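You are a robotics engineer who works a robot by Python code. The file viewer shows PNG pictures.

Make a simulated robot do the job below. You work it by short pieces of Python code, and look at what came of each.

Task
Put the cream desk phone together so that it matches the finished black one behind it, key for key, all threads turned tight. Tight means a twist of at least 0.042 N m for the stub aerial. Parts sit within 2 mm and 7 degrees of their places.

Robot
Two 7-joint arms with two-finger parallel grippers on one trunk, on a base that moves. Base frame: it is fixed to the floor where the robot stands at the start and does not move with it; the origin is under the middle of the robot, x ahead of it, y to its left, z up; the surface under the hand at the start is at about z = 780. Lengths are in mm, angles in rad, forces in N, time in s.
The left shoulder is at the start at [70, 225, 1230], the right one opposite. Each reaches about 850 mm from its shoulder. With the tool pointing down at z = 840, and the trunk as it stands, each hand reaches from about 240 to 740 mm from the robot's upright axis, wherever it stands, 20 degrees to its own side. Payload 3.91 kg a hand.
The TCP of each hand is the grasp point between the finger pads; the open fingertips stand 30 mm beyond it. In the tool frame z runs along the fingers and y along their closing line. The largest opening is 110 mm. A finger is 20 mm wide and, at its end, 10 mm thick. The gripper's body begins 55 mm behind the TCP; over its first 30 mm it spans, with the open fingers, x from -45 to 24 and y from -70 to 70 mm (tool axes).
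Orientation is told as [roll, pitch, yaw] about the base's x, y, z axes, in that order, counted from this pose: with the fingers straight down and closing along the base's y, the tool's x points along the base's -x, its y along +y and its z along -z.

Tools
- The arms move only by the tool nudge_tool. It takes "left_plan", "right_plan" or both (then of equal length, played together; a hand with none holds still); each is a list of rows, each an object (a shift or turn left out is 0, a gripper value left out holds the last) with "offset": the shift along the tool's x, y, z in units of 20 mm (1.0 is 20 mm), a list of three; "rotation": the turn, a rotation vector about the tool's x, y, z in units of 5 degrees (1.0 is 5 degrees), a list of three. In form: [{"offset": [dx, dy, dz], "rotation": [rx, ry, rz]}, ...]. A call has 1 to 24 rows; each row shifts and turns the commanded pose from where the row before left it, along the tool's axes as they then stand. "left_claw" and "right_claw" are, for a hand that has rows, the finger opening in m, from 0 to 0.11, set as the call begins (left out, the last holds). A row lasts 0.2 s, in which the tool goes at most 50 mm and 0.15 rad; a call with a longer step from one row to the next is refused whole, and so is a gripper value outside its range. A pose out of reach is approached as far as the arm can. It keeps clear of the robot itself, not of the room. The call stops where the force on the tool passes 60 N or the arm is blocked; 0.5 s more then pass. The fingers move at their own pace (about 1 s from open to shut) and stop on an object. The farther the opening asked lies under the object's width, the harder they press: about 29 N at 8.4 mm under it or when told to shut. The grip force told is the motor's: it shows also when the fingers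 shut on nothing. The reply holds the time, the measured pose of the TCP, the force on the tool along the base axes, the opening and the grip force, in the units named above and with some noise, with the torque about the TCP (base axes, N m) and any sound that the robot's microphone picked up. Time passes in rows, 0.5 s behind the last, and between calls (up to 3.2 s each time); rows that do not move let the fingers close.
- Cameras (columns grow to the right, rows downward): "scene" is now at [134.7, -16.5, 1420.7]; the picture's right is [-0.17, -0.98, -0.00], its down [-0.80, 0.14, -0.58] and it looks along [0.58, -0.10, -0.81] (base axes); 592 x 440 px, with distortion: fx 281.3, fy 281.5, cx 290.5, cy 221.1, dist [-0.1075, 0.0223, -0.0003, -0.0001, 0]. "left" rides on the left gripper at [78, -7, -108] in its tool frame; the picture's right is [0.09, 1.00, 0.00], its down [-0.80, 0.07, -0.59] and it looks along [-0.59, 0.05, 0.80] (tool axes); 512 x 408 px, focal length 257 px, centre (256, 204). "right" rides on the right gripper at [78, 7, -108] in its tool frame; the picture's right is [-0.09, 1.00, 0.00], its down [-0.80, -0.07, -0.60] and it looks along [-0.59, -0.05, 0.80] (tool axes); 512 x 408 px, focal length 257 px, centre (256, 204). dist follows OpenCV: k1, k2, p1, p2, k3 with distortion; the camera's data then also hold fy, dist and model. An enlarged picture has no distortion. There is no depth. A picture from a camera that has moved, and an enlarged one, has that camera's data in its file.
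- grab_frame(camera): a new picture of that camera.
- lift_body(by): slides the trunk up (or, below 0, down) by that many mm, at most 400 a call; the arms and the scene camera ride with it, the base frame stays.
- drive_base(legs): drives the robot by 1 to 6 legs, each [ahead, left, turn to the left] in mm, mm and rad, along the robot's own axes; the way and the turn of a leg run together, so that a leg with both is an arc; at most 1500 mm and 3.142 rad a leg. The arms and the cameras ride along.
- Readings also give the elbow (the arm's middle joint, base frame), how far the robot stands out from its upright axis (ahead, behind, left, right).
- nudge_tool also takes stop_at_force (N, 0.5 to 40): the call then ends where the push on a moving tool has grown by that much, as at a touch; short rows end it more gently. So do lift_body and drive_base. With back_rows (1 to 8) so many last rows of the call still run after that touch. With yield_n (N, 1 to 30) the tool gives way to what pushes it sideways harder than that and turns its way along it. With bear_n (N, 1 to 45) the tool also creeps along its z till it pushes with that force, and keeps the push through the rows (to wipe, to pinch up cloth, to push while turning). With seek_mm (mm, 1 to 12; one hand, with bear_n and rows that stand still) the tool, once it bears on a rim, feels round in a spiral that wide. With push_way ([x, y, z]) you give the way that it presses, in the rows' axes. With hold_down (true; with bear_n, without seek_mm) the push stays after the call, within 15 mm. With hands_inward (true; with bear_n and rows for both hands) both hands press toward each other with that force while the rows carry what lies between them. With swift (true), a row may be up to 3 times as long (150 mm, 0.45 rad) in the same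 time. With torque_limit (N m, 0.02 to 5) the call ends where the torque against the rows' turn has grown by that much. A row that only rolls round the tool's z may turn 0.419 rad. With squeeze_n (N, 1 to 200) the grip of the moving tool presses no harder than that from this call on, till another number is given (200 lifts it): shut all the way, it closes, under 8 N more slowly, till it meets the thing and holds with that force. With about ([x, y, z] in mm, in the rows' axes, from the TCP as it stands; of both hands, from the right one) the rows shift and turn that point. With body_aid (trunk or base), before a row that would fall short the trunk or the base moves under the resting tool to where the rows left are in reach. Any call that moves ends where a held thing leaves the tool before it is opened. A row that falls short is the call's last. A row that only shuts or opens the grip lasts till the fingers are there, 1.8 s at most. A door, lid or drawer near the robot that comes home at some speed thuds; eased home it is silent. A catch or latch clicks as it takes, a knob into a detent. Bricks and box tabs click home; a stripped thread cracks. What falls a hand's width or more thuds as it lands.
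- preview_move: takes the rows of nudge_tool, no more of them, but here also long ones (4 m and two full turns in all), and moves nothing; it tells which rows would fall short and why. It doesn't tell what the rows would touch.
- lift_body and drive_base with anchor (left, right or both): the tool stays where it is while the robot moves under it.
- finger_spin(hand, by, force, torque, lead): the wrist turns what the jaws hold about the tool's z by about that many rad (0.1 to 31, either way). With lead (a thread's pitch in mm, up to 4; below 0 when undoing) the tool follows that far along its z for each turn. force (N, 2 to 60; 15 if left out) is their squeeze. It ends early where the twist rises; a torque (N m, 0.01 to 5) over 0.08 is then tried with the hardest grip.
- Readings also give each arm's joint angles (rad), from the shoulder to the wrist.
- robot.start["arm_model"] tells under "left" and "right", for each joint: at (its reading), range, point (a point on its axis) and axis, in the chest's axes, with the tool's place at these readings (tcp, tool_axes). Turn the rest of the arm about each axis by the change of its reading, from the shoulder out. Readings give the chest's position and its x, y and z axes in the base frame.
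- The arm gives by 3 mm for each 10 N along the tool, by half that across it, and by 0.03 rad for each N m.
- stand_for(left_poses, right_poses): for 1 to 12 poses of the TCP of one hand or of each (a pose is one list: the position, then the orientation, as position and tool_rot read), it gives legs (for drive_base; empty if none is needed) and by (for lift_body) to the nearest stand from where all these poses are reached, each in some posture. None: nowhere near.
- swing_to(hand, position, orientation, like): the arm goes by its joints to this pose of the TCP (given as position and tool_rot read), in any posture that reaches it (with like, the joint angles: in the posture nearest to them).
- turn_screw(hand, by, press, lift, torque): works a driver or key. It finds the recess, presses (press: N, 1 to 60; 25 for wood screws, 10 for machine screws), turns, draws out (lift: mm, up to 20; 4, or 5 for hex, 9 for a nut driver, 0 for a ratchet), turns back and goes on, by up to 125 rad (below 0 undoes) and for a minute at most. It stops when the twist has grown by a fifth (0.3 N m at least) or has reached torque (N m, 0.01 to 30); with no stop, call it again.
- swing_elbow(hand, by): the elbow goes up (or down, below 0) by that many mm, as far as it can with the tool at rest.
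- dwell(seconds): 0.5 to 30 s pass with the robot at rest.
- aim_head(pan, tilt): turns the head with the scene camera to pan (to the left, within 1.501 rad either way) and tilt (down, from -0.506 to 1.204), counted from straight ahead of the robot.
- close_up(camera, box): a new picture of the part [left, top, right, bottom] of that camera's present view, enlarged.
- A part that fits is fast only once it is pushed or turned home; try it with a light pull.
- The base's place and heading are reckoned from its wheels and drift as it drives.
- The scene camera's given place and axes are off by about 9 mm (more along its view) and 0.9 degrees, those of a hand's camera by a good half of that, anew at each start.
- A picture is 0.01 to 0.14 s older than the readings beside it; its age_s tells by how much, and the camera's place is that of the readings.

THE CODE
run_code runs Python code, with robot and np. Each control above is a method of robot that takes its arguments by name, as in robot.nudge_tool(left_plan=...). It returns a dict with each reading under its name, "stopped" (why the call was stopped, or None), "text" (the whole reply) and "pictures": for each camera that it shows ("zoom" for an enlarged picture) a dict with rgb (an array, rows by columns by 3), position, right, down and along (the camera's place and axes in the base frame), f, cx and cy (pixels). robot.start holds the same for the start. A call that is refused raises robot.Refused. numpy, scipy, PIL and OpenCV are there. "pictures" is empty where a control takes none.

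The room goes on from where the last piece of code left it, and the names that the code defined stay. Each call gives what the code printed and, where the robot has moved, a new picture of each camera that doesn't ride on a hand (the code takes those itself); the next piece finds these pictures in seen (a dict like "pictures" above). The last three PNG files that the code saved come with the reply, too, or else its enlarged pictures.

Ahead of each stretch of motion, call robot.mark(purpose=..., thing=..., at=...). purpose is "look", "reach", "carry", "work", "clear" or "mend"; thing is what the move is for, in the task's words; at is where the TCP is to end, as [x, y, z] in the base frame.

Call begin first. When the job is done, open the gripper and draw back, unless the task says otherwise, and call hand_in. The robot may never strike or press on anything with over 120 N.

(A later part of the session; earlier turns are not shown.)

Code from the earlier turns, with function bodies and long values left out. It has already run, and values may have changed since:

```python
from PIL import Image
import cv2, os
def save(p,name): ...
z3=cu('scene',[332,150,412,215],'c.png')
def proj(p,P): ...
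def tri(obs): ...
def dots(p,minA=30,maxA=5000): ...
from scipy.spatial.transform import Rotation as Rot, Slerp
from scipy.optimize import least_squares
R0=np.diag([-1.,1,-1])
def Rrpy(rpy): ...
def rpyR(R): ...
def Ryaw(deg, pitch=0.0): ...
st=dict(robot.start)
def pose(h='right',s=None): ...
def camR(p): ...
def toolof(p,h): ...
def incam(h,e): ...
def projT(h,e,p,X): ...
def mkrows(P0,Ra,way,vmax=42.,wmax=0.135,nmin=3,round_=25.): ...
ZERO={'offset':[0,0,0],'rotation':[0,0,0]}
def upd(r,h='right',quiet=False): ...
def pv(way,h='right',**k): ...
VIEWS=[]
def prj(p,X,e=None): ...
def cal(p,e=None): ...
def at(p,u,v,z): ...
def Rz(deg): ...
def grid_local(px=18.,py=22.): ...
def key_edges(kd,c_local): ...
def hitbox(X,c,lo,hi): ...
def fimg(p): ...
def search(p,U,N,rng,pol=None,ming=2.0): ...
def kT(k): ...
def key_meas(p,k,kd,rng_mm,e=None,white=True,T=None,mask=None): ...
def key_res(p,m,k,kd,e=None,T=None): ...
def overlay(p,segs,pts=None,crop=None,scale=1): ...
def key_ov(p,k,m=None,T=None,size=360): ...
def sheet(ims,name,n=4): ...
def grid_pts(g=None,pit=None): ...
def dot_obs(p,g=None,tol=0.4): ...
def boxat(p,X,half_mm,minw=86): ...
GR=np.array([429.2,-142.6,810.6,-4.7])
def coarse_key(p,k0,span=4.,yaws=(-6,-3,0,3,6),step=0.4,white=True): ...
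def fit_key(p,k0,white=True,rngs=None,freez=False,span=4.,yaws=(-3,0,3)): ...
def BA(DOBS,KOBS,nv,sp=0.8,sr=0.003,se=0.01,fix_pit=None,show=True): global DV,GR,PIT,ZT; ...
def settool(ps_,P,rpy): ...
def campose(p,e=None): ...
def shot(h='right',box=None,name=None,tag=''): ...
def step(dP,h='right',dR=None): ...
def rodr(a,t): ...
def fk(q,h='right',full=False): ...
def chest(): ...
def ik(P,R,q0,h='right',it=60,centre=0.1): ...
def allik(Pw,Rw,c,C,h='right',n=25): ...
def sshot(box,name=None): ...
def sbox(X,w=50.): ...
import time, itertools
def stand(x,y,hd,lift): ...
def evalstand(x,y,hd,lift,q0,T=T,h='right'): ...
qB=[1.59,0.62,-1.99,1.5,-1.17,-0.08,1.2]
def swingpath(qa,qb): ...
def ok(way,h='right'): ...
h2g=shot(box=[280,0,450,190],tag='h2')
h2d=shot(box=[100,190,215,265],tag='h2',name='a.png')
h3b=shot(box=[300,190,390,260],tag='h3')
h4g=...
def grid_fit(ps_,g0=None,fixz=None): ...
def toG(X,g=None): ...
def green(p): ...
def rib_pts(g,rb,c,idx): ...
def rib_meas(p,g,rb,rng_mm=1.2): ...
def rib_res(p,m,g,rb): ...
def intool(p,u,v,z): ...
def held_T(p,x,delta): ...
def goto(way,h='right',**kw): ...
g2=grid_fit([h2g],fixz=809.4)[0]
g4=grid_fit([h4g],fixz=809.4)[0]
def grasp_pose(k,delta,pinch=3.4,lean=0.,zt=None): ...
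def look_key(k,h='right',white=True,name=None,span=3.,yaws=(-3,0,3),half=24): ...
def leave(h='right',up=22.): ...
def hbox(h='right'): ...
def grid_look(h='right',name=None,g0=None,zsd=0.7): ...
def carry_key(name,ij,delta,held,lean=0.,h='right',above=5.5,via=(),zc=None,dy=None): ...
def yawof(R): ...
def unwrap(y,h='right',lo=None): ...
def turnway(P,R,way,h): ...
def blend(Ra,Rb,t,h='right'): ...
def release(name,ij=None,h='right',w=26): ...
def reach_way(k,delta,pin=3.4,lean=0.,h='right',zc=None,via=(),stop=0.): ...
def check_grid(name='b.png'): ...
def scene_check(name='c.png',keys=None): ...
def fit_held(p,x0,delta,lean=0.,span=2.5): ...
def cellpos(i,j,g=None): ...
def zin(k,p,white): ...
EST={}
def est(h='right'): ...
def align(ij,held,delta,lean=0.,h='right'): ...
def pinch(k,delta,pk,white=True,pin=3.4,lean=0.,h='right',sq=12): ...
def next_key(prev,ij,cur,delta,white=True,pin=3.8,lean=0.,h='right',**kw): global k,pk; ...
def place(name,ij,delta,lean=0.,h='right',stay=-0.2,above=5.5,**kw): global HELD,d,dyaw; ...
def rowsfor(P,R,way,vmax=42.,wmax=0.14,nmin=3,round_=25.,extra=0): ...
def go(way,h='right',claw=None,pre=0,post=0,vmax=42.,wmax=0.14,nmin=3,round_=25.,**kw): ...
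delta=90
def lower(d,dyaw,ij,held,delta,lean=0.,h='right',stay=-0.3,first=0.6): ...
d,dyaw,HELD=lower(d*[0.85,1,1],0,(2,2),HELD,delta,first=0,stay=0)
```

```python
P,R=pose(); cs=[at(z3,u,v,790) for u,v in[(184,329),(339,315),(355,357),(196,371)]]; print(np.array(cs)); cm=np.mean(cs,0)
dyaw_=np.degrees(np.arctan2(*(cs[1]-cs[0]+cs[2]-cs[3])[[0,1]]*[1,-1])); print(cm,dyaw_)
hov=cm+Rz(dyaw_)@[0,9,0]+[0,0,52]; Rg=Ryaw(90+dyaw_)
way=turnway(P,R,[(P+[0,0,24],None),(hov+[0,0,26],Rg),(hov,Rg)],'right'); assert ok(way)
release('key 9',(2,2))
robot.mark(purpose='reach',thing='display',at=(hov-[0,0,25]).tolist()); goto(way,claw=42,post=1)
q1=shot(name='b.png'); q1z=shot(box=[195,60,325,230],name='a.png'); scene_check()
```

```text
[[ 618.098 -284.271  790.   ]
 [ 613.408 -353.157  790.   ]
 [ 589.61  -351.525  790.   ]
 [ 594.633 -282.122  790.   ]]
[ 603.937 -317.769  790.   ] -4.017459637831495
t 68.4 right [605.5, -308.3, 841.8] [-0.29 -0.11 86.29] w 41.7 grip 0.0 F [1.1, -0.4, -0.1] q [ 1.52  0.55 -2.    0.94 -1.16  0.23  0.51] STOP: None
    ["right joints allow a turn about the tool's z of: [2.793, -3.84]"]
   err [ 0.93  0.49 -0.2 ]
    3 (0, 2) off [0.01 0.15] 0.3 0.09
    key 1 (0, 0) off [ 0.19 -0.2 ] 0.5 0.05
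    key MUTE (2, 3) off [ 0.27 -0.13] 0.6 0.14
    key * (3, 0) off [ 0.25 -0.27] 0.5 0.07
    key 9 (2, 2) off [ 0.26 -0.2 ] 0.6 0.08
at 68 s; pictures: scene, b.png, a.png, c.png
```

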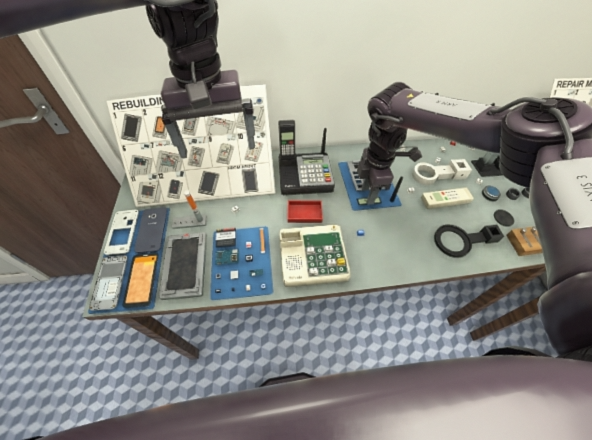

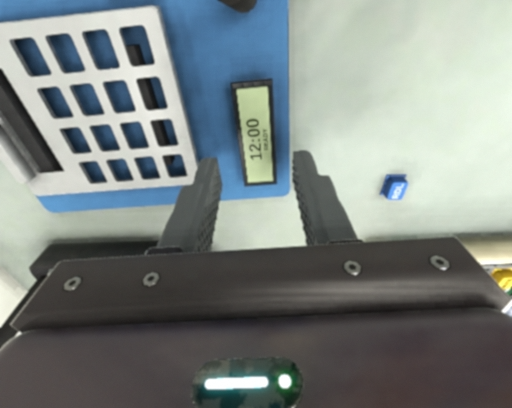

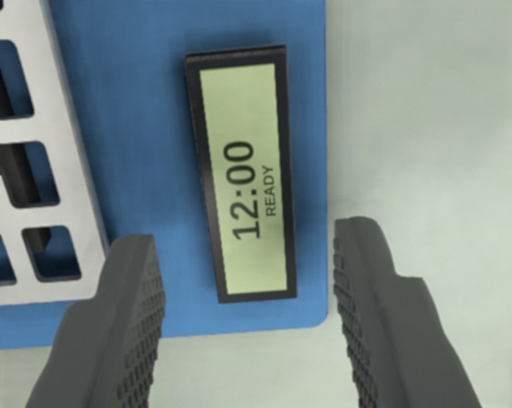

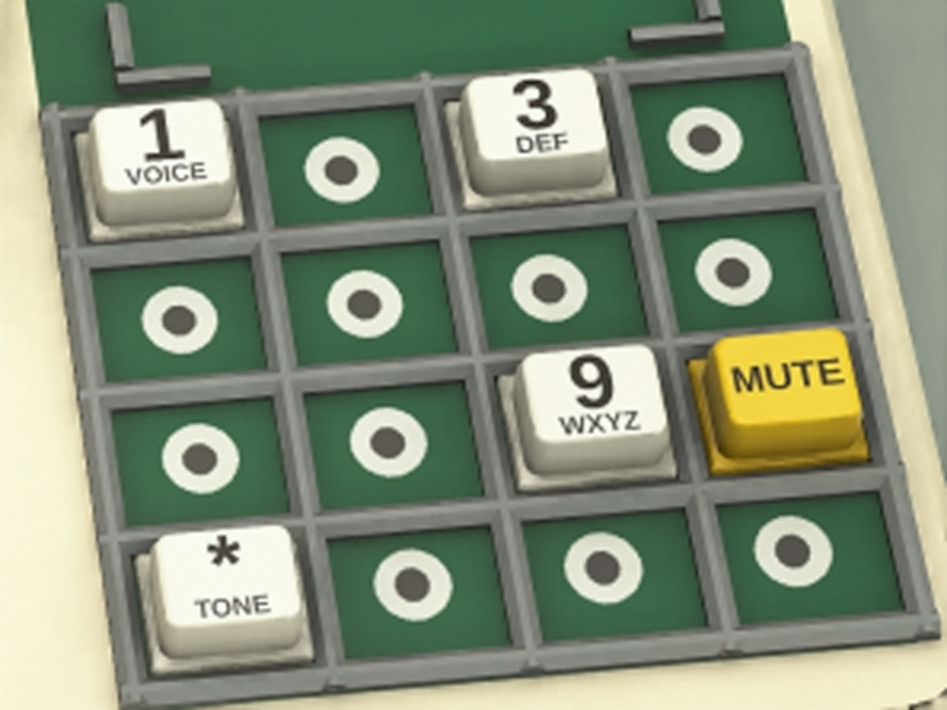

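```python
q1a=shot(box=[215,65,301,133],name='a.png'); q1b=shot(box=[215,130,301,198]); q1p=shot(box=[0,0,215,215],name='c.png'); q1r=shot(box=[355,155,441,223])
save(h3b,'b.png')
def screen_quad(p):
    im=np.asarray(p['rgb']).astype(float); m=((im[...,1]-im[...,2]>28)&(im[...,1]>130)&(im[...,1]>im[...,0])).astype(np.uint8)
    m=cv2.morphologyEx(m,cv2.MORPH_OPEN,np.ones((3,3),np.uint8)); cs,_=cv2.findContours(m,cv2.RETR_EXTERNAL,cv2.CHAIN_APPROX_NONE); c=max(cs,key=cv2.contourArea)
    hull=cv2.convexHull(c); q=cv2.approxPolyDP(hull,0.03*cv2.arcLength(hull,True),True)[:,0].astype(float); pts=c[:,0].astype(float); L=[]
    for i in range(4):
        a,b=q[i],q[(i+1)%4]; t=(b-a)/np.linalg.norm(b-a); n=np.array([-t[1],t[0]]); s=(pts-a)@t/np.linalg.norm(b-a); sel=pts[(np.abs((pts-a)@n)<3)&(s>.1)&(s<.9)]
        m0=sel.mean(0); n=np.linalg.svd(sel-m0)[2][1]; n*=np.sign(n@(m0-q.mean(0))); L.append((n,n@m0+0.5))
    return np.array([np.linalg.solve(np.array([L[i-1][0],L[i][0]]),[L[i-1][1],L[i][1]]) for i in range(4)])
qa=screen_quad(q1z); qb_=screen_quad(h3b); print(qa,qb_)
Xa=np.array([at(q1z,*u,790) for u in qa]); Xb=np.array([at(h3b,*u,790) for u in qb_]); SC=[]
for i in range(4):
    j=np.linalg.norm(Xb-Xa[i],axis=1).argmin(); X,r_=tri([(cal(q1z),*qa[i]),(cal(h3b),*qb_[j])]); print(X,r_); SC.append(X)
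print(tri([(cal(q1z),274,64),(cal(h2d),281,170)]),tri([(cal(q1z),200,71),(cal(h2d),291,217)]))
```

```text
[[273.304  63.527]
 [285.638 289.028]
 [227.806 293.35 ]
 [199.744  70.5  ]] [[331.608 174.188]
 [317.626 223.209]
 [ 93.352 228.033]
 [101.584 179.225]]
[ 593.348 -348.587  792.728] [0.01, 0.01]
[ 597.46  -286.215  792.082] [0.31, 0.31]
[ 614.414 -287.868  793.17 ] [0.36, 0.36]
[ 610.444 -349.947  793.7  ] [0.07, 0.07]
(array([ 593.367, -347.957,  791.407]), [0.27, 0.27]) (array([ 610.785, -349.169,  792.192]), [0.32, 0.32])
at 68 s; pictures: a.png, c.png, b.png
```

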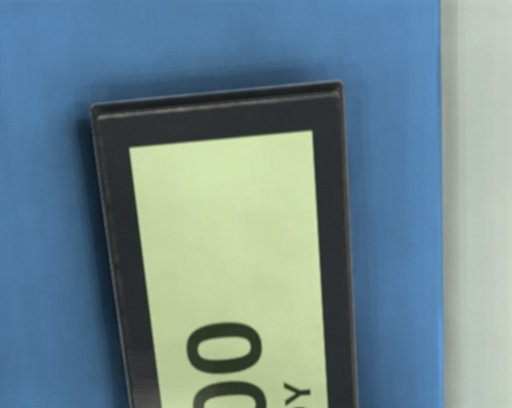

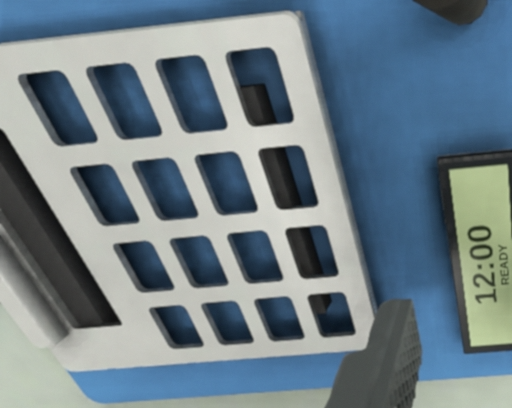

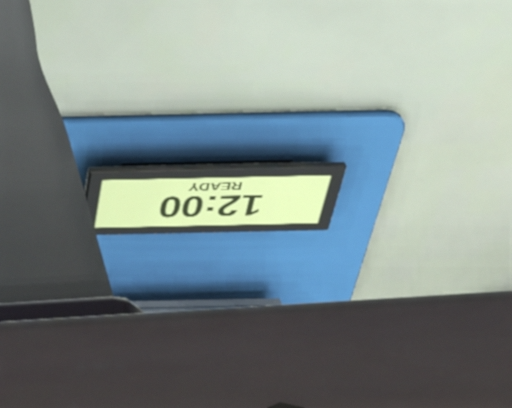

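```python
ZD=792.3; S4=np.array([at(q1z,*u,ZD) for u in qa]); DC=S4.mean(0); v=S4[1]-S4[0]+S4[2]-S4[3]; DY=np.degrees(np.arctan2(-v[0],v[1])); print(DC,DY,(S4-DC)@Rz(DY))
tD=lambda X:((np.array(X)-DC)@Rz(DY)).round(2)
print('far end',tD(at(q1z,296.5,297,ZD)),tD(at(q1z,219,303,ZD)),'near end top',tD(at(q1a,343,91,ZD)),tD(at(q1a,97,116,ZD)))
for t in(3,4,5,6): print(t,'near end bottom',tD(at(q1a,341,81,ZD-t)),tD(at(q1a,91,105,ZD-t)),'h2d',tD(at(h2d,270,157.5,ZD-t)),'h3b',tD(at(h3b,344,162,ZD-t)))
print('h2d top',tD(at(h2d,281,222,ZD)),tD(at(h2d,281,170,ZD)),'h3b',tD(at(h3b,331.6,174.2,ZD)))
# brackets, rectified from three views
def rect(p,g,z,x0,x1,y0,y1,s=10):
    xs=np.arange(x1,x0,-1/s); ys=np.arange(y1,y0,-1/s); X,Y=np.meshgrid(xs,ys,indexing='ij'); W=np.stack([X,Y,0*X+z],-1)@Rz(g[3]).T+g[:3]; U=prj(p,W).astype(np.float32)
    return cv2.remap(np.asarray(p['rgb']).astype(np.uint8),U[...,0],U[...,1],cv2.INTER_CUBIC)
sB=sshot(sbox(GR[:3]+[50,0,0],46)); gB=GR.copy(); dd=dot_obs(sB,gB); gB[:2]=least_squares(lambda x:(prj(sB,grid_pts(np.r_[x,GR[2:]])[dd[:,0].astype(int)])-dd[:,1:]).ravel(),GR[:2]).x; print(len(dd),gB)
ims=[rect(h2g,g2,4,32,78,-48,48),rect(h4g,g4,4,32,78,-48,48),rect(sB,gB,4,32,78,-48,48)]
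Image.fromarray(np.vstack(ims)).save('a.png')
```

```text
[ 603.946 -318.132  792.3  ] -3.6567264076687542 [[ -8.641 -30.985   0.   ]
 [ -8.537  30.936   0.   ]
 [  8.537  30.991   0.   ]
 [  8.641 -30.942   0.   ]]
far end [-11.61  33.98   0.  ] [11.51 34.15  0.  ] near end top [-11.81 -34.04   0.  ] [ 11.21 -33.86   0.  ]
3 near end bottom [-11.78 -34.29  -3.  ] [ 11.97 -34.24  -3.  ] h2d [-11.23 -33.42  -3.  ] h3b [-10.24  35.64  -3.  ]
4 near end bottom [-11.81 -34.09  -4.  ] [ 12.08 -34.04  -4.  ] h2d [-10.36 -33.87  -4.  ] h3b [-9.38 36.16 -4.  ]
5 near end bottom [-11.85 -33.89  -5.  ] [ 12.19 -33.84  -5.  ] h2d [ -9.5  -34.32  -5.  ] h3b [-8.52 36.68 -5.  ]
6 near end bottom [-11.89 -33.69  -6.  ] [ 12.31 -33.64  -6.  ] h2d [ -8.63 -34.77  -6.  ] h3b [-7.67 37.2  -6.  ]
h2d top [ 11.07 -33.56   0.  ] [ -9.24 -29.85   0.  ] h3b [-8.52 31.67  0.  ]
6 [ 431.271 -142.475  809.4     -4.743]
at 68 s; pictures: a.png
```

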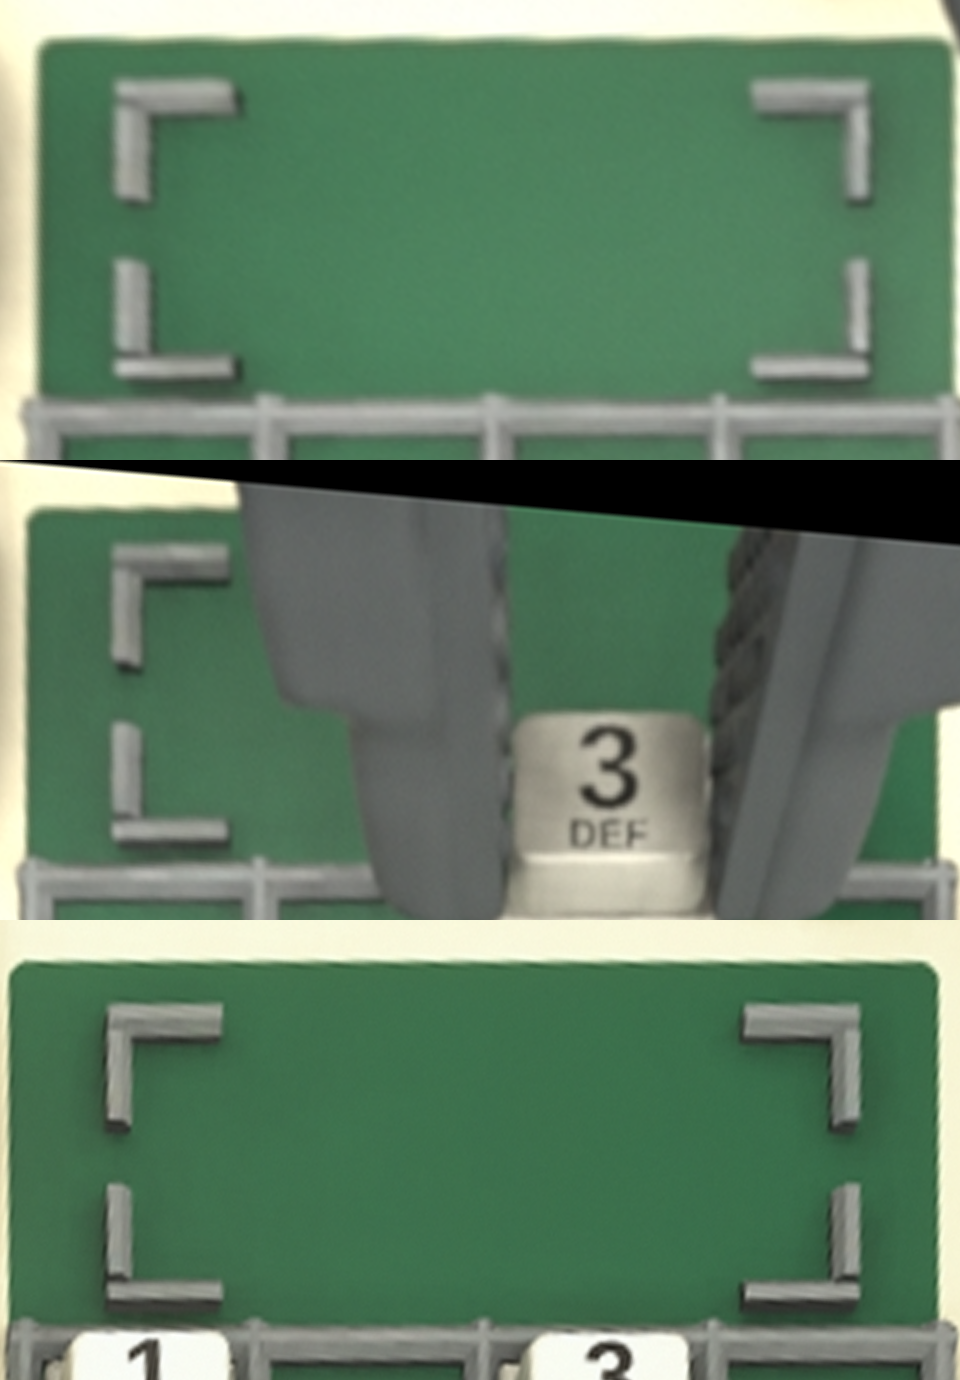

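```python
Rg=Ryaw(90+DY); Pg=DC+Rz(DY)@[0,10,0]+[0,0,30-3.0]
EST['right']=pose()[0]
goto([(Pg,Rg)],claw=33,nmin=5,post=1)
q2=shot(box=[200,55,330,225],name='a.png'); q2b=shot(name='b.png')
SCR=np.array([[-8.6,-30.97,0],[-8.6,30.97,0],[8.6,30.97,0],[8.6,-30.97,0]])
def disp_fit(p,x0,zsd=5):
    qq=screen_quad(p); U=prj(p,SCR@Rz(x0[3]).T+x0[:3]); j=[np.linalg.norm(qq-u,axis=1).argmin() for u in U]
    s=least_squares(lambda x:np.r_[(prj(p,SCR@Rz(x[3]).T+x[:3])-qq[j]).ravel()/0.5,(x[2]-x0[2])/zsd],x0); return s.x,np.abs(s.fun).max()
print(disp_fit(q1z,np.r_[DC,DY]),disp_fit(q2,np.r_[DC,DY]),DC)
```

```text
t 70.5 right [604.2, -308.6, 822.1] [-0.06  0.   86.23] w 32.4 grip 0.2 F [0.3, -0.8, -1.0] q [ 1.48  0.52 -2.    0.89 -1.13  0.23  0.5 ] STOP: None
    ["right joints allow a turn about the tool's z of: [2.793, -3.84]"]
   err [-0.38 -0.45  2.8 ]
(array([ 603.945, -318.122,  792.28 ,   -3.646]), np.float64(0.4851307593698948)) (array([ 603.313, -318.588,  793.921,   -3.797]), np.float64(2.1903138176922994)) [ 603.946 -318.132  792.3  ]
at 71 s; pictures: scene, a.png, b.png
```

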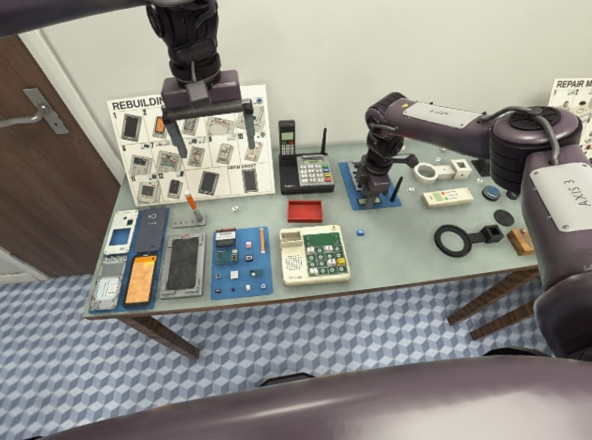

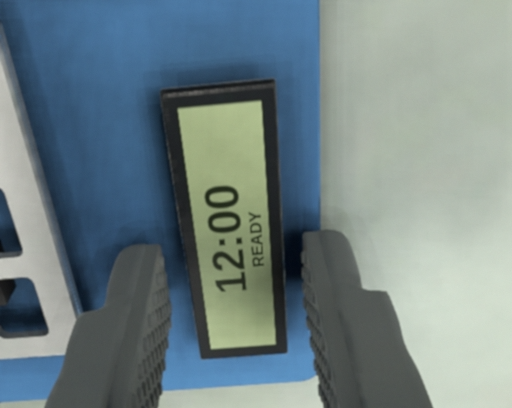

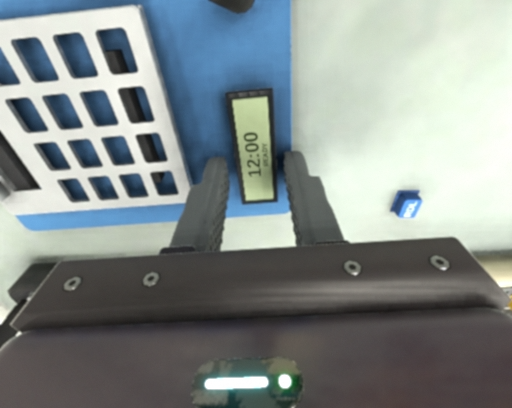

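```python
xd,_=disp_fit(q2,np.r_[DC,DY]); P,R=pose(); dd=xd[:3]+Rz(xd[3])@[0,10,0]+[0,0,26.9]-P; dd=dd-R[:,0]*(dd@R[:,0]); print(dd)
upd(robot.nudge_tool(right_plan=[step(dd),ZERO,ZERO,ZERO],right_claw=0.0,squeeze_n=12))
q3=shot(box=[200,55,330,225],name='a.png'); q3b=shot(box=hbox(),name='b.png')
def disp_held(p,x0):
    """display centre and turn in the tool; all six degrees free"""
    qq=screen_quad(p); T=lambda x:(SCR@(Rot.from_rotvec(x[3:]).as_matrix()@R0@Rz(-90)).T+x[:3])@p['TR'].T+p['TP']
    U=prj(p,T(x0)); j=[np.linalg.norm(qq-u,axis=1).argmin() for u in U]
    s=least_squares(lambda x:np.r_[(prj(p,T(x))-qq[j]).ravel()/0.5,x[3:5]/0.02],x0); print('   display in tool',s.x[:3].round(2),np.degrees(s.x[3:]).round(2),np.abs(s.fun).max().round(2)); return s.x
DH=disp_held(q3,np.array([10,0,27,0,0,0.]))
```

```text
[-0.223  0.015 -1.279]
t 71.7 right [605.1, -307.6, 817.7] [ 0.17  0.11 86.23] w 23.3 grip 11.3 F [0.5, -0.3, -0.6] q [ 1.47  0.52 -2.01  0.88 -1.13  0.23  0.5 ] STOP: None
    ["right joints allow a turn about the tool's z of: [2.793, -3.84]"]
code62:10: RuntimeWarning: Mean of empty slice.
  m0=sel.mean(0); n=np.linalg.svd(sel-m0)[2][1]; n*=np.sign(n@(m0-q.mean(0))); L.append((n,n@m0+0.5))
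numpy/_core/_methods.py:136: RuntimeWarning: invalid value encountered in divide
  ret = um.true_divide(
Traceback (most recent call last):
  File "code65", line 10, in <module>
    DH=disp_held(q3,np.array([10,0,27,0,0,0.]))
  File "code65", line 9, in disp_held
    s=least_squares(lambda x:np.r_[(prj(p,T(x))-qq[j]).ravel()/0.5,x[3:5]/0.02],x0); print('   display in tool',s.x[:3].round(2),np.degrees(s.x[3:]).round(2),np.abs(s.fun).max().round(2)); return s.x
ValueError: Residuals are not finite in the initial point.
at 72 s; pictures: scene, a.png, b.png
```

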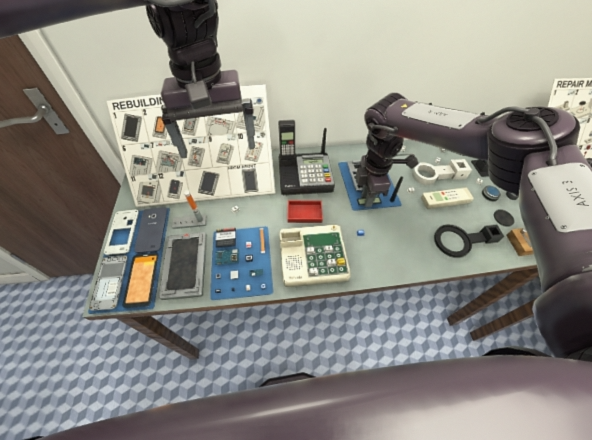

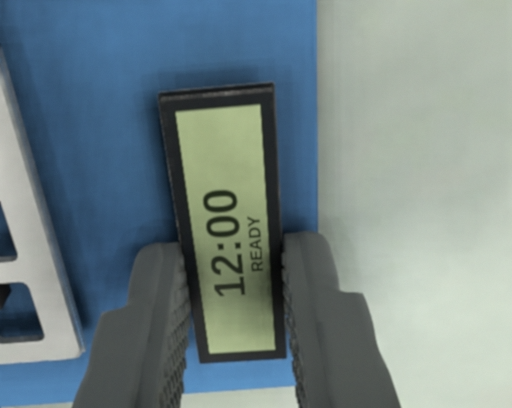

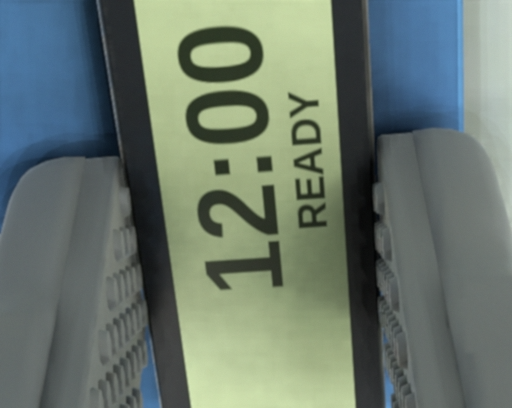

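```python
def quad_edges(p,U,rng):
    L=[]
    for i in range(4):
        a,b=U[i],U[(i+1)%4]; t=(b-a)/np.linalg.norm(b-a); n=np.array([-t[1],t[0]]); n*=np.sign(n@(a-U.mean(0)))
        Q=a+np.linspace(.08,.92,25)[:,None]*(b-a); M,o=search(p,Q,np.tile(n,(25,1)),rng,pol=-np.ones(25),ming=8); M=M[o]
        vx,vy,x0,y0=cv2.fitLine(M.astype(np.float32),cv2.DIST_HUBER,0,.01,.01).ravel(); n=np.array([-vy,vx]); L.append((n,n@[x0,y0]))
    return np.array([np.linalg.solve(np.array([L[i-1][0],L[i][0]]),[L[i-1][1],L[i][1]]) for i in range(4)])
def disp_held(p,x0):
    T=lambda x:(SCR@(Rot.from_rotvec(x[3:]).as_matrix()@R0@Rz(-90)).T+x[:3])@p['TR'].T+p['TP']
    x=np.array(x0)
    for rg in(8,3):
        qq=quad_edges(p,prj(p,T(x)),rg)
        s=least_squares(lambda x:np.r_[(prj(p,T(x))-qq).ravel()/0.3,x[3:5]/0.02],x); x=s.x
    print('   display in tool',x[:3].round(2),np.degrees(x[3:]).round(2),np.abs(s.fun).max().round(2)); return x
for p in(q1z,q2):
    qq=quad_edges(p,prj(p,SCR@Rz(DY).T+DC),7); s=least_squares(lambda x:(prj(p,SCR@Rz(x[3]).T+x[:3])-qq).ravel(),np.r_[DC,DY]); print(s.x,np.abs(s.fun).max())
DH=disp_held(q3,np.array([10,0,26.5,0,0,0.]))
```

```text
[ 603.869 -318.386  792.968   -3.581] 0.5760213710096878
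[ 603.208 -318.889  794.615   -3.624] 0.521710703121812
   display in tool [10.55  0.04 24.58] [-0.84  1.04 -0.05] 0.91
at 72 s; pictures: none, as the robot has not moved
```

```python
def dots(p,minA=30,maxA=5000):
    im=np.asarray(p['rgb']).astype(np.float32); out=[]
    gm=(im[...,1]-im[...,0]>20)&(im[...,1]-im[...,2]>8); lum=im.mean(2)
    w=cv2.morphologyEx((~gm).astype(np.uint8),cv2.MORPH_OPEN,np.ones((3,3),np.uint8))
    n,lab,stt,cen=cv2.connectedComponentsWithStats(w,connectivity=4)
    for i in range(1,n):
        x,y,ww,hh,a=stt[i]
        if not(minA<a<maxA) or x<3 or y<3 or x+ww>im.shape[1]-3 or y+hh>im.shape[0]-3: continue
        sl=(slice(y-3,y+hh+3),slice(x-3,x+ww+3)); m=lab[sl]==i; L=lum[sl]; th=0.5*(np.percentile(L[m],75)+np.median(L[~m]))
        cs,_=cv2.findContours(((L>th)&cv2.dilate(m.astype(np.uint8),np.ones((3,3))).astype(bool)).astype(np.uint8),cv2.RETR_EXTERNAL,cv2.CHAIN_APPROX_NONE)
        if not cs: continue
        c=max(cs,key=cv2.contourArea)
        if len(c)<12: continue
        e=cv2.fitEllipse(c); A=np.pi*e[1][0]*e[1][1]/4
        if A>minA and abs(cv2.contourArea(c)/A-1)<0.03 and cv2.contourArea(cv2.convexHull(c))/cv2.contourArea(c)<1.08: out.append((e[0][0]+x-3,e[0][1]+y-3,e[1][0],e[1][1]))
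    return np.array(out).reshape(-1,4)
for p in [q for q in VIEWS if q['tag']=='grid'][-3:]: print(len(dot_obs(p)),grid_fit([p]))
DSEAT=np.array([54.9,-0.6,0.]); DH[2]=24.9
def disp_target(g,tipz):
    R=Ryaw(g[3]+90); top=g[:3]+Rz(g[3])@DSEAT; P=top-R@DH[:3]; P[2]=g[2]+tipz+30; return P,R
Pt,Rt=disp_target(GR,8.5); P,R=pose(); EST.pop('right',None); EST['right']=P+[0,0,0.8]
way=turnway(P,R,[(np.r_[P[:2],868],None),(np.r_[Pt[:2],868],Rt),(Pt,Rt)],'right'); assert ok(way)
robot.mark(purpose='carry',thing='display',at=(Pt-[0,0,5]).tolist()); goto(way,post=1)
def disp_align():
    g,im=grid_look(); p=shot(box=[200,55,330,225],tag='disp'); x=disp_held(p,DH-[0,0,.3,0,0,0]); P,R=pose()
    x[:3]+=0.3*(x[:3]-[78,7,-105])/130; EST['right']=P-(g[:3]-GR[:3])
    top=P+R@x[:3]; d=g[:3]+Rz(g[3])@DSEAT-top; tip=P[2]-30-g[2]; dy=g[3]+90-yawof(R)+np.degrees(x[5]); print('   to seat',d[:2].round(2),'tips over the board',round(tip,2),'yaw',round(dy,2))
    sheet([cv2.resize(im,(512,408)),np.asarray(p['rgb'])],'a.png'); return d,tip,dy
d,tip,dy=disp_align()
```

```text
5 (array([ 432.503, -143.263,  810.714,   -4.789]), 5, np.float64(0.21419373292109303))
5 (array([ 432.428, -142.349,  810.622,   -4.775]), 5, np.float64(0.21607985913196057))
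5 (array([ 431.44 , -142.948,  809.949,   -4.793]), 5, np.float64(0.18736842948313176))
t 74.7 right [486.4, -137.8, 848.6] [-0.23  0.06 85.2 ] w 23.3 grip 10.4 F [0.1, 0.4, -0.7] q [ 1.5   0.55 -1.86  1.58 -1.24 -0.07  1.12] STOP: None
    ["right joints allow a turn about the tool's z of: [1.92, -4.363]"]
   err [-0.38 -0.84  0.7 ]
   grid [ 431.91 -142.74  809.62   -4.81] vs [ 0.7  -0.41  0.22 -0.07] sd [0.03 0.05 0.1  0.04] dots 7 rib pts 91 res 0.54
   display in tool [10.54  0.04 24.58] [-0.89  1.05 -0.04] 0.92
   to seat [0.96 0.24] tips over the board 8.98 yaw -0.05
at 75 s; pictures: scene, a.png
```

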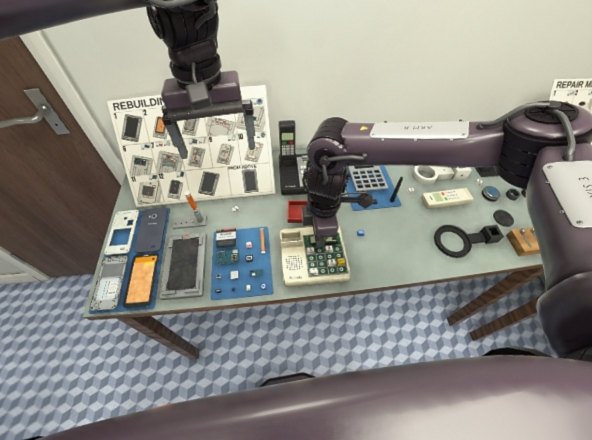

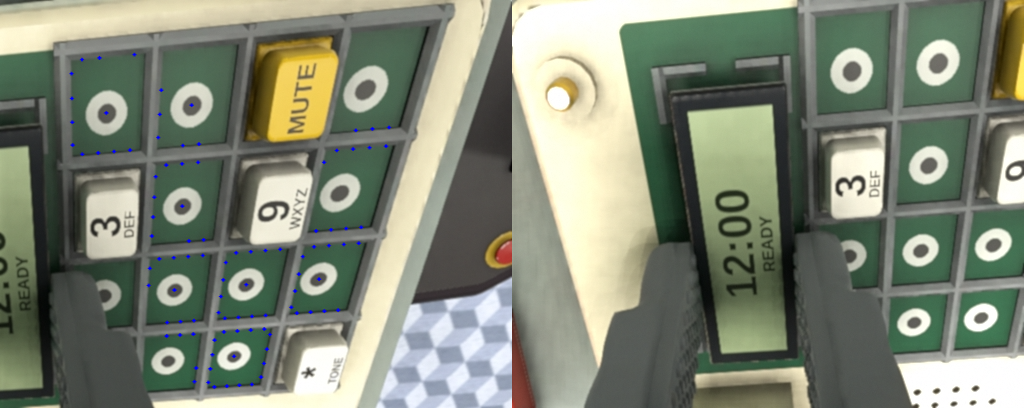

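```python
g=GR+[0.7,-0.41,0.22,-0.07]
pbk=shot(box=[200,60,290,132],name='b.png',tag='stud'); STUDV=[(pbk,g.copy())]
Image.fromarray(rect(pbk,g,4,35,95,-50,-15,s=14)).save('c.png')
P,R=pose(); n=5
rows=[step([d[0]*0.85,d[1]*0.85,-0.6])]+[step([0,0,-(tip-3.6-0.6)/n])]*n
r=upd(robot.nudge_tool(right_plan=rows,stop_at_force=3))
d,tip,dy=disp_align()
```

```text
t 76.4 right [487.4, -137.7, 842.3] [-0.23  0.17 85.2 ] w 23.3 grip 10.8 F [-0.1, -0.4, 1.7] q [ 1.49  0.54 -1.87  1.57 -1.23 -0.08  1.11] STOP: None
    ["right joints allow a turn about the tool's z of: [1.92, -4.363]"]
   grid [ 432.1  -142.09  808.88   -4.82] vs [ 0.9   0.24 -0.52 -0.08] sd [0.03 0.04 0.08 0.03] dots 8 rib pts 103 res 0.43
   display in tool [10.54  0.04 24.59] [-0.86  1.05 -0.04] 0.92
   to seat [0.16 0.82] tips over the board 3.42 yaw -0.06
at 76 s; pictures: scene, b.png, c.png, a.png
```

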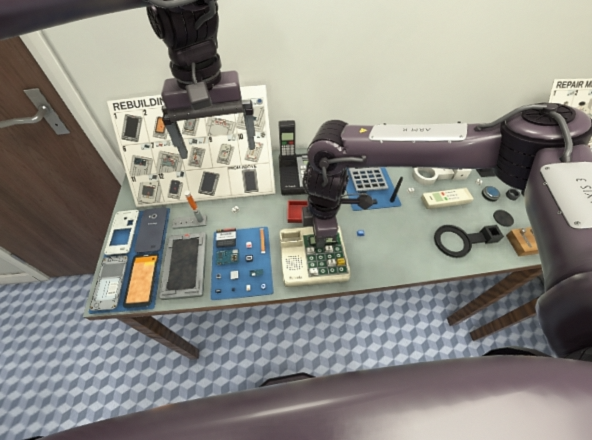

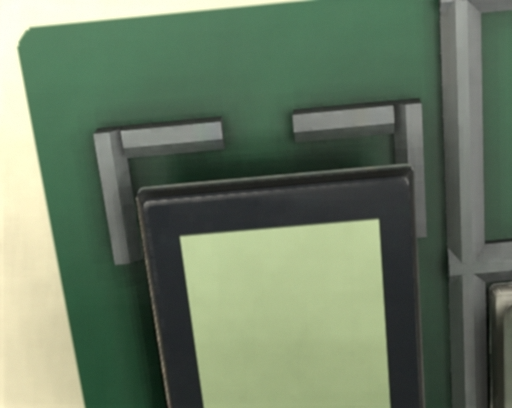

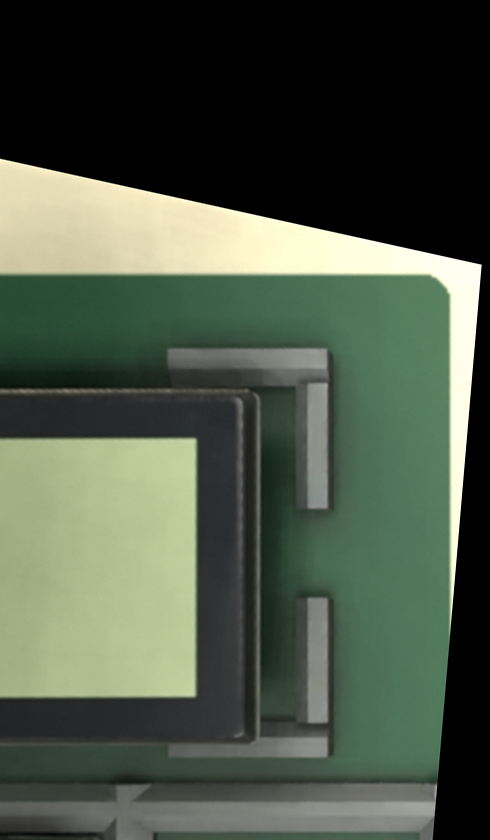

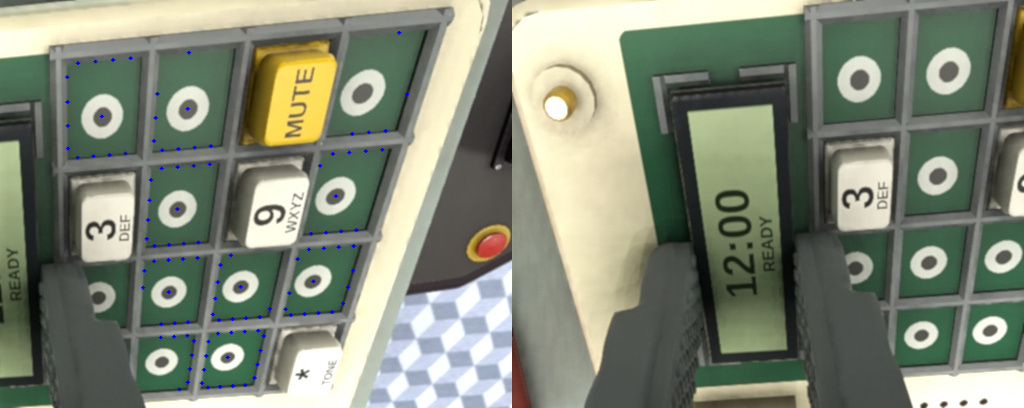

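```python
DSEAT=np.array([55.45,-0.85,0.])
r=upd(robot.nudge_tool(right_plan=[step([0.6,0.45,0.3]),ZERO]))
d,tip,dy=disp_align()
ps2=shot(box=[195,60,281,128],name='b.png',tag='stud'); STUDV.append((ps2,None))
```

```text
t 76.9 right [486.6, -137.5, 842.8] [-0.23  0.06 85.2 ] w 23.3 grip 10.7 F [0.7, 0.1, -0.4] q [ 1.49  0.54 -1.87  1.57 -1.23 -0.08  1.11] STOP: None
    ["right joints allow a turn about the tool's z of: [1.92, -4.363]"]
   grid [ 431.02 -142.54  809.31   -4.81] vs [-0.18 -0.21 -0.09 -0.07] sd [0.03 0.05 0.09 0.04] dots 8 rib pts 99 res 0.51
   display in tool [10.53  0.04 24.62] [-0.86  1.04 -0.04] 0.91
   to seat [ 0.4  -0.17] tips over the board 3.49 yaw -0.04
at 77 s; pictures: scene, a.png, b.png
```

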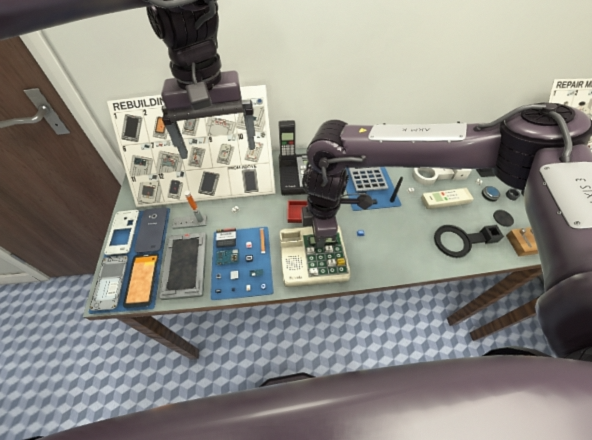

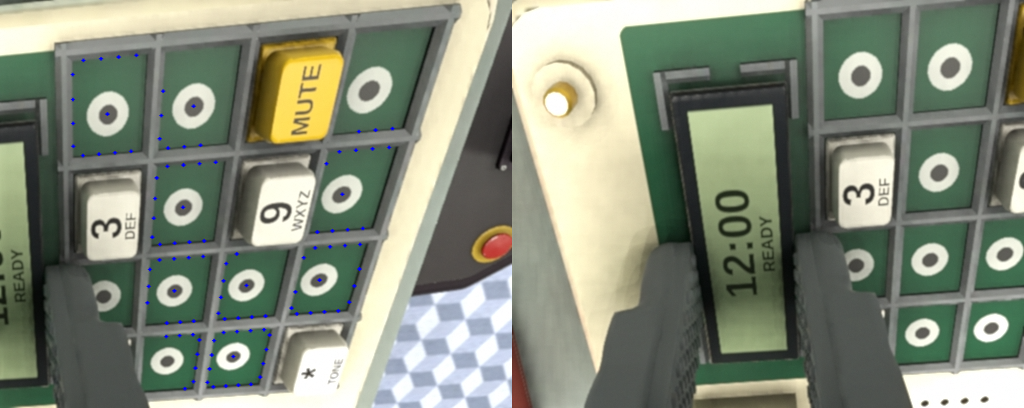

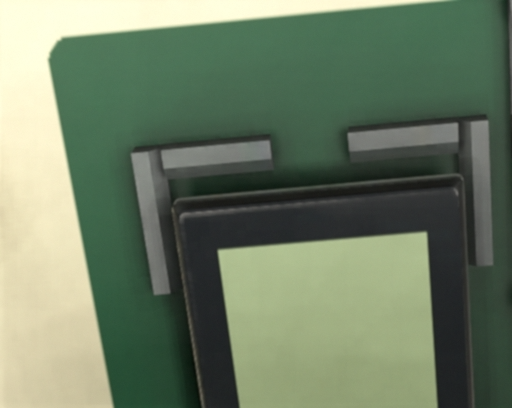

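```python
STUDV[-1]=(shot(box=[178,60,264,128],tag='stud',name='c.png'),GR+[-0.18,-0.21,-0.09,-0.07])
release('display',w=31)
g,im=grid_look(); p=shot(box=[200,55,330,225],tag='disp',name='a.png'); p2=shot(box=[195,60,281,128],name='b.png')
x=disp_held(p,np.array([10.3,0,29.2,0,0,0])); P,R=pose(); print(toG(P+R@x[:3],g))
```

```text
grid [ 431.04 -142.57  809.42   -4.85] vs [-0.16 -0.24  0.02 -0.1 ] sd [0.04 0.05 0.09 0.04] dots 6 rib pts 90 res 0.52
   display in tool [10.73 -0.22 28.91] [0.15 0.96 0.41] 1.12
[55.431 -1.194  4.681]
at 78 s; pictures: scene, c.png, a.png, b.png
```

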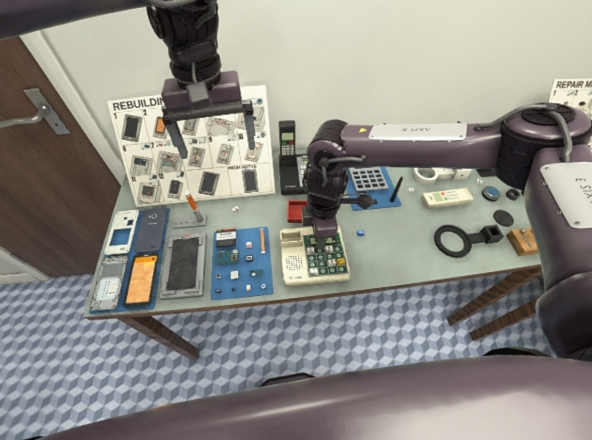

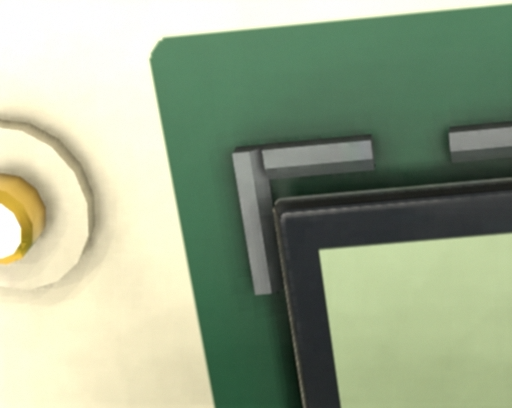

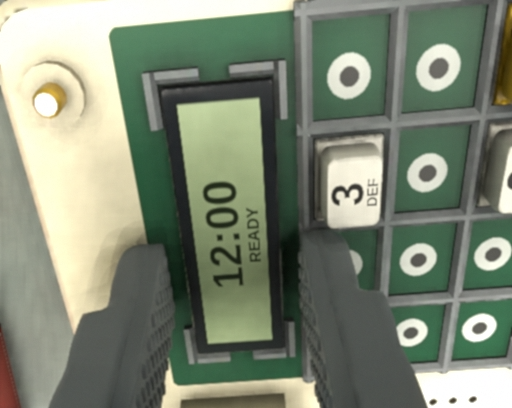

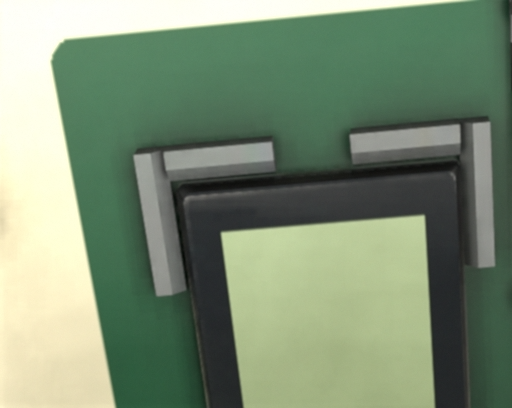

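```python
full=[p for p in VIEWS if p['f']==257 and p['hand']=='right' and abs(p['t']-64.5)<0.3][-1]
for z in(200,260,320): print(z,'column',at(full,445,116,z).round(0),at(full,462,42,z).round(0),'base rim',at(full,348,158,z).round(0),at(full,390,173,z).round(0),at(full,480,140,z).round(0))
print('column edge high',at(full,512,140,500).round(0),at(full,512,140,450).round(0))
T=[('c_nl',[404,-130,845],Ryaw(175,-20)),('c_nl2',[404,-130,845],Ryaw(175)),('c4',[445,-108,845],Ryaw(-5,-12)),('c7',[425,-110,845],Ryaw(-5)),('c8',[425,-130,845],Ryaw(85,-20)),('cC',[456,-180,845],Ryaw(85,-20)),('cE',[400,-175,845],Ryaw(175,-20)),
   ('END',[800,-712,815],Ryaw(-25,-22)),('4',[775,-793,815],Ryaw(-30,-12)),('8',[803,-515,815],Ryaw(-35,-20)),('CALL',[800,-435,815],Ryaw(-35,-18)),('#',[774,-649,815],Ryaw(85)),('7',[737,-611,815],Ryaw(55)),('0',[635,-716,815],Ryaw(0)),('aer',[520,-190,910],Ryaw(90)),('plate',[745,-345,840],Ryaw(85)),('hs',[545,-520,820],Ryaw(-90,-45)),('hs2',[490,-68,930],Ryaw(-5,-45))]
TL=[('5',[648,67,815],Ryaw(-60)),('5p',[441,-131,850],Ryaw(-95))]
qL=np.array(robot.start['left_joint angles']); res=[]
for x,y,hd,lift in itertools.product([110,135],[-290,-320,-350,-380],[10,17,24,31],[0,-50]):
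    o=evalstand(x,y,hd,lift,qB,T=T); ol=evalstand(x,y,hd,lift,[1.5,0.5,-1.9,1.3,-1.2,0.2,0],T=TL,h='left'); mm=[a[0] for a in o]
    res.append((min(mm[:-2]),x,y,hd,lift,np.round(mm,2),np.round([a[0] for a in ol],2)))
for r_ in sorted(res,key=lambda a:-a[0])[:14]: print(round(r_[0],2),*r_[1:])
```

```text
200 column [-98. 109. 200.] [-90. -79. 200.] base rim [177. 200. 200.] [ 34. 281. 200.] [-226.  207.  200.]
260 column [-57.  83. 260.] [-50. -91. 260.] base rim [195. 166. 260.] [ 64. 241. 260.] [-175.  172.  260.]
320 column [-17.  56. 320.] [ -10. -103.  320.] base rim [214. 132. 320.] [ 94. 200. 320.] [-124.  137.  320.]
column edge high [-32.  44. 500.] [-80.  74. 450.]
0.24 110 -290 24 0 [0.37 0.32 0.3  0.41 0.4  0.43 0.37 0.65 0.31 0.24 0.27 0.32 0.33 0.45 0.3  0.29 0.03 0.01] [-0.06  0.32]
0.18 135 -290 17 0 [0.37 0.31 0.18 0.25 0.39 0.41 0.37 0.6  0.4  0.23 0.36 0.31 0.32 0.39 0.32 0.29 0.01 0.02] [0.3 0.3]
0.17 110 -380 31 0 [0.38 0.31 0.23 0.31 0.38 0.4  0.38 0.65 0.56 0.29 0.17 0.33 0.33 0.51 0.3  0.29 0.02 0.04] [-1.25  0.31]
0.15 135 -350 24 0 [0.38 0.27 0.15 0.23 0.38 0.4  0.38 0.61 0.51 0.22 0.17 0.32 0.32 0.46 0.31 0.29 0.02 0.02] [0.03 0.3 ]
0.15 135 -320 31 0 [ 0.38  0.32  0.28  0.37  0.38  0.38  0.38  0.76  0.65  0.15  0.15  0.36  0.37  0.6   0.29  0.29  0.02 -0.18] [-0.05  0.32]
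0.14 110 -350 31 0 [0.38 0.32 0.29 0.4  0.39 0.41 0.38 0.69 0.58 0.16 0.14 0.33 0.34 0.54 0.3  0.29 0.02 0.01] [-0.95  0.31]
0.14 135 -320 24 0 [ 0.38  0.31  0.22  0.3   0.38  0.4   0.38  0.65  0.52  0.15  0.14  0.32  0.33  0.48  0.31  0.29  0.02 -0.03] [0.19 0.31]
0.14 110 -320 17 0 [0.36 0.26 0.14 0.19 0.4  0.41 0.37 0.56 0.31 0.31 0.41 0.3  0.31 0.35 0.31 0.28 0.02 0.09] [0.25 0.3 ]
0.13 135 -290 10 0 [0.32 0.2  0.13 0.14 0.39 0.41 0.37 0.55 0.21 0.31 0.39 0.3  0.31 0.33 0.33 0.28 0.01 0.07] [0.31 0.29]
0.13 135 -380 31 0 [0.38 0.31 0.2  0.29 0.37 0.39 0.39 0.68 0.6  0.13 0.21 0.34 0.34 0.55 0.31 0.29 0.02 0.  ] [-0.56  0.31]
0.13 110 -350 24 0 [0.37 0.3  0.18 0.24 0.39 0.41 0.37 0.59 0.47 0.29 0.13 0.32 0.32 0.42 0.31 0.29 0.02 0.06] [-0.15  0.31]
0.12 110 -290 17 0 [0.37 0.31 0.21 0.26 0.4  0.42 0.37 0.58 0.12 0.29 0.35 0.3  0.31 0.36 0.31 0.29 0.02 0.06] [0.28 0.31]
0.12 135 -380 24 0 [0.35 0.2  0.19 0.15 0.38 0.39 0.38 0.57 0.48 0.12 0.19 0.32 0.32 0.44 0.31 0.29 0.02 0.06] [-0.11  0.3 ]
0.12 110 -290 31 0 [0.37 0.32 0.29 0.38 0.4  0.34 0.36 0.76 0.43 0.23 0.12 0.34 0.36 0.58 0.28 0.29 0.   0.  ] [-0.54  0.32]
at 78 s; pictures: none, as the robot has not moved
```

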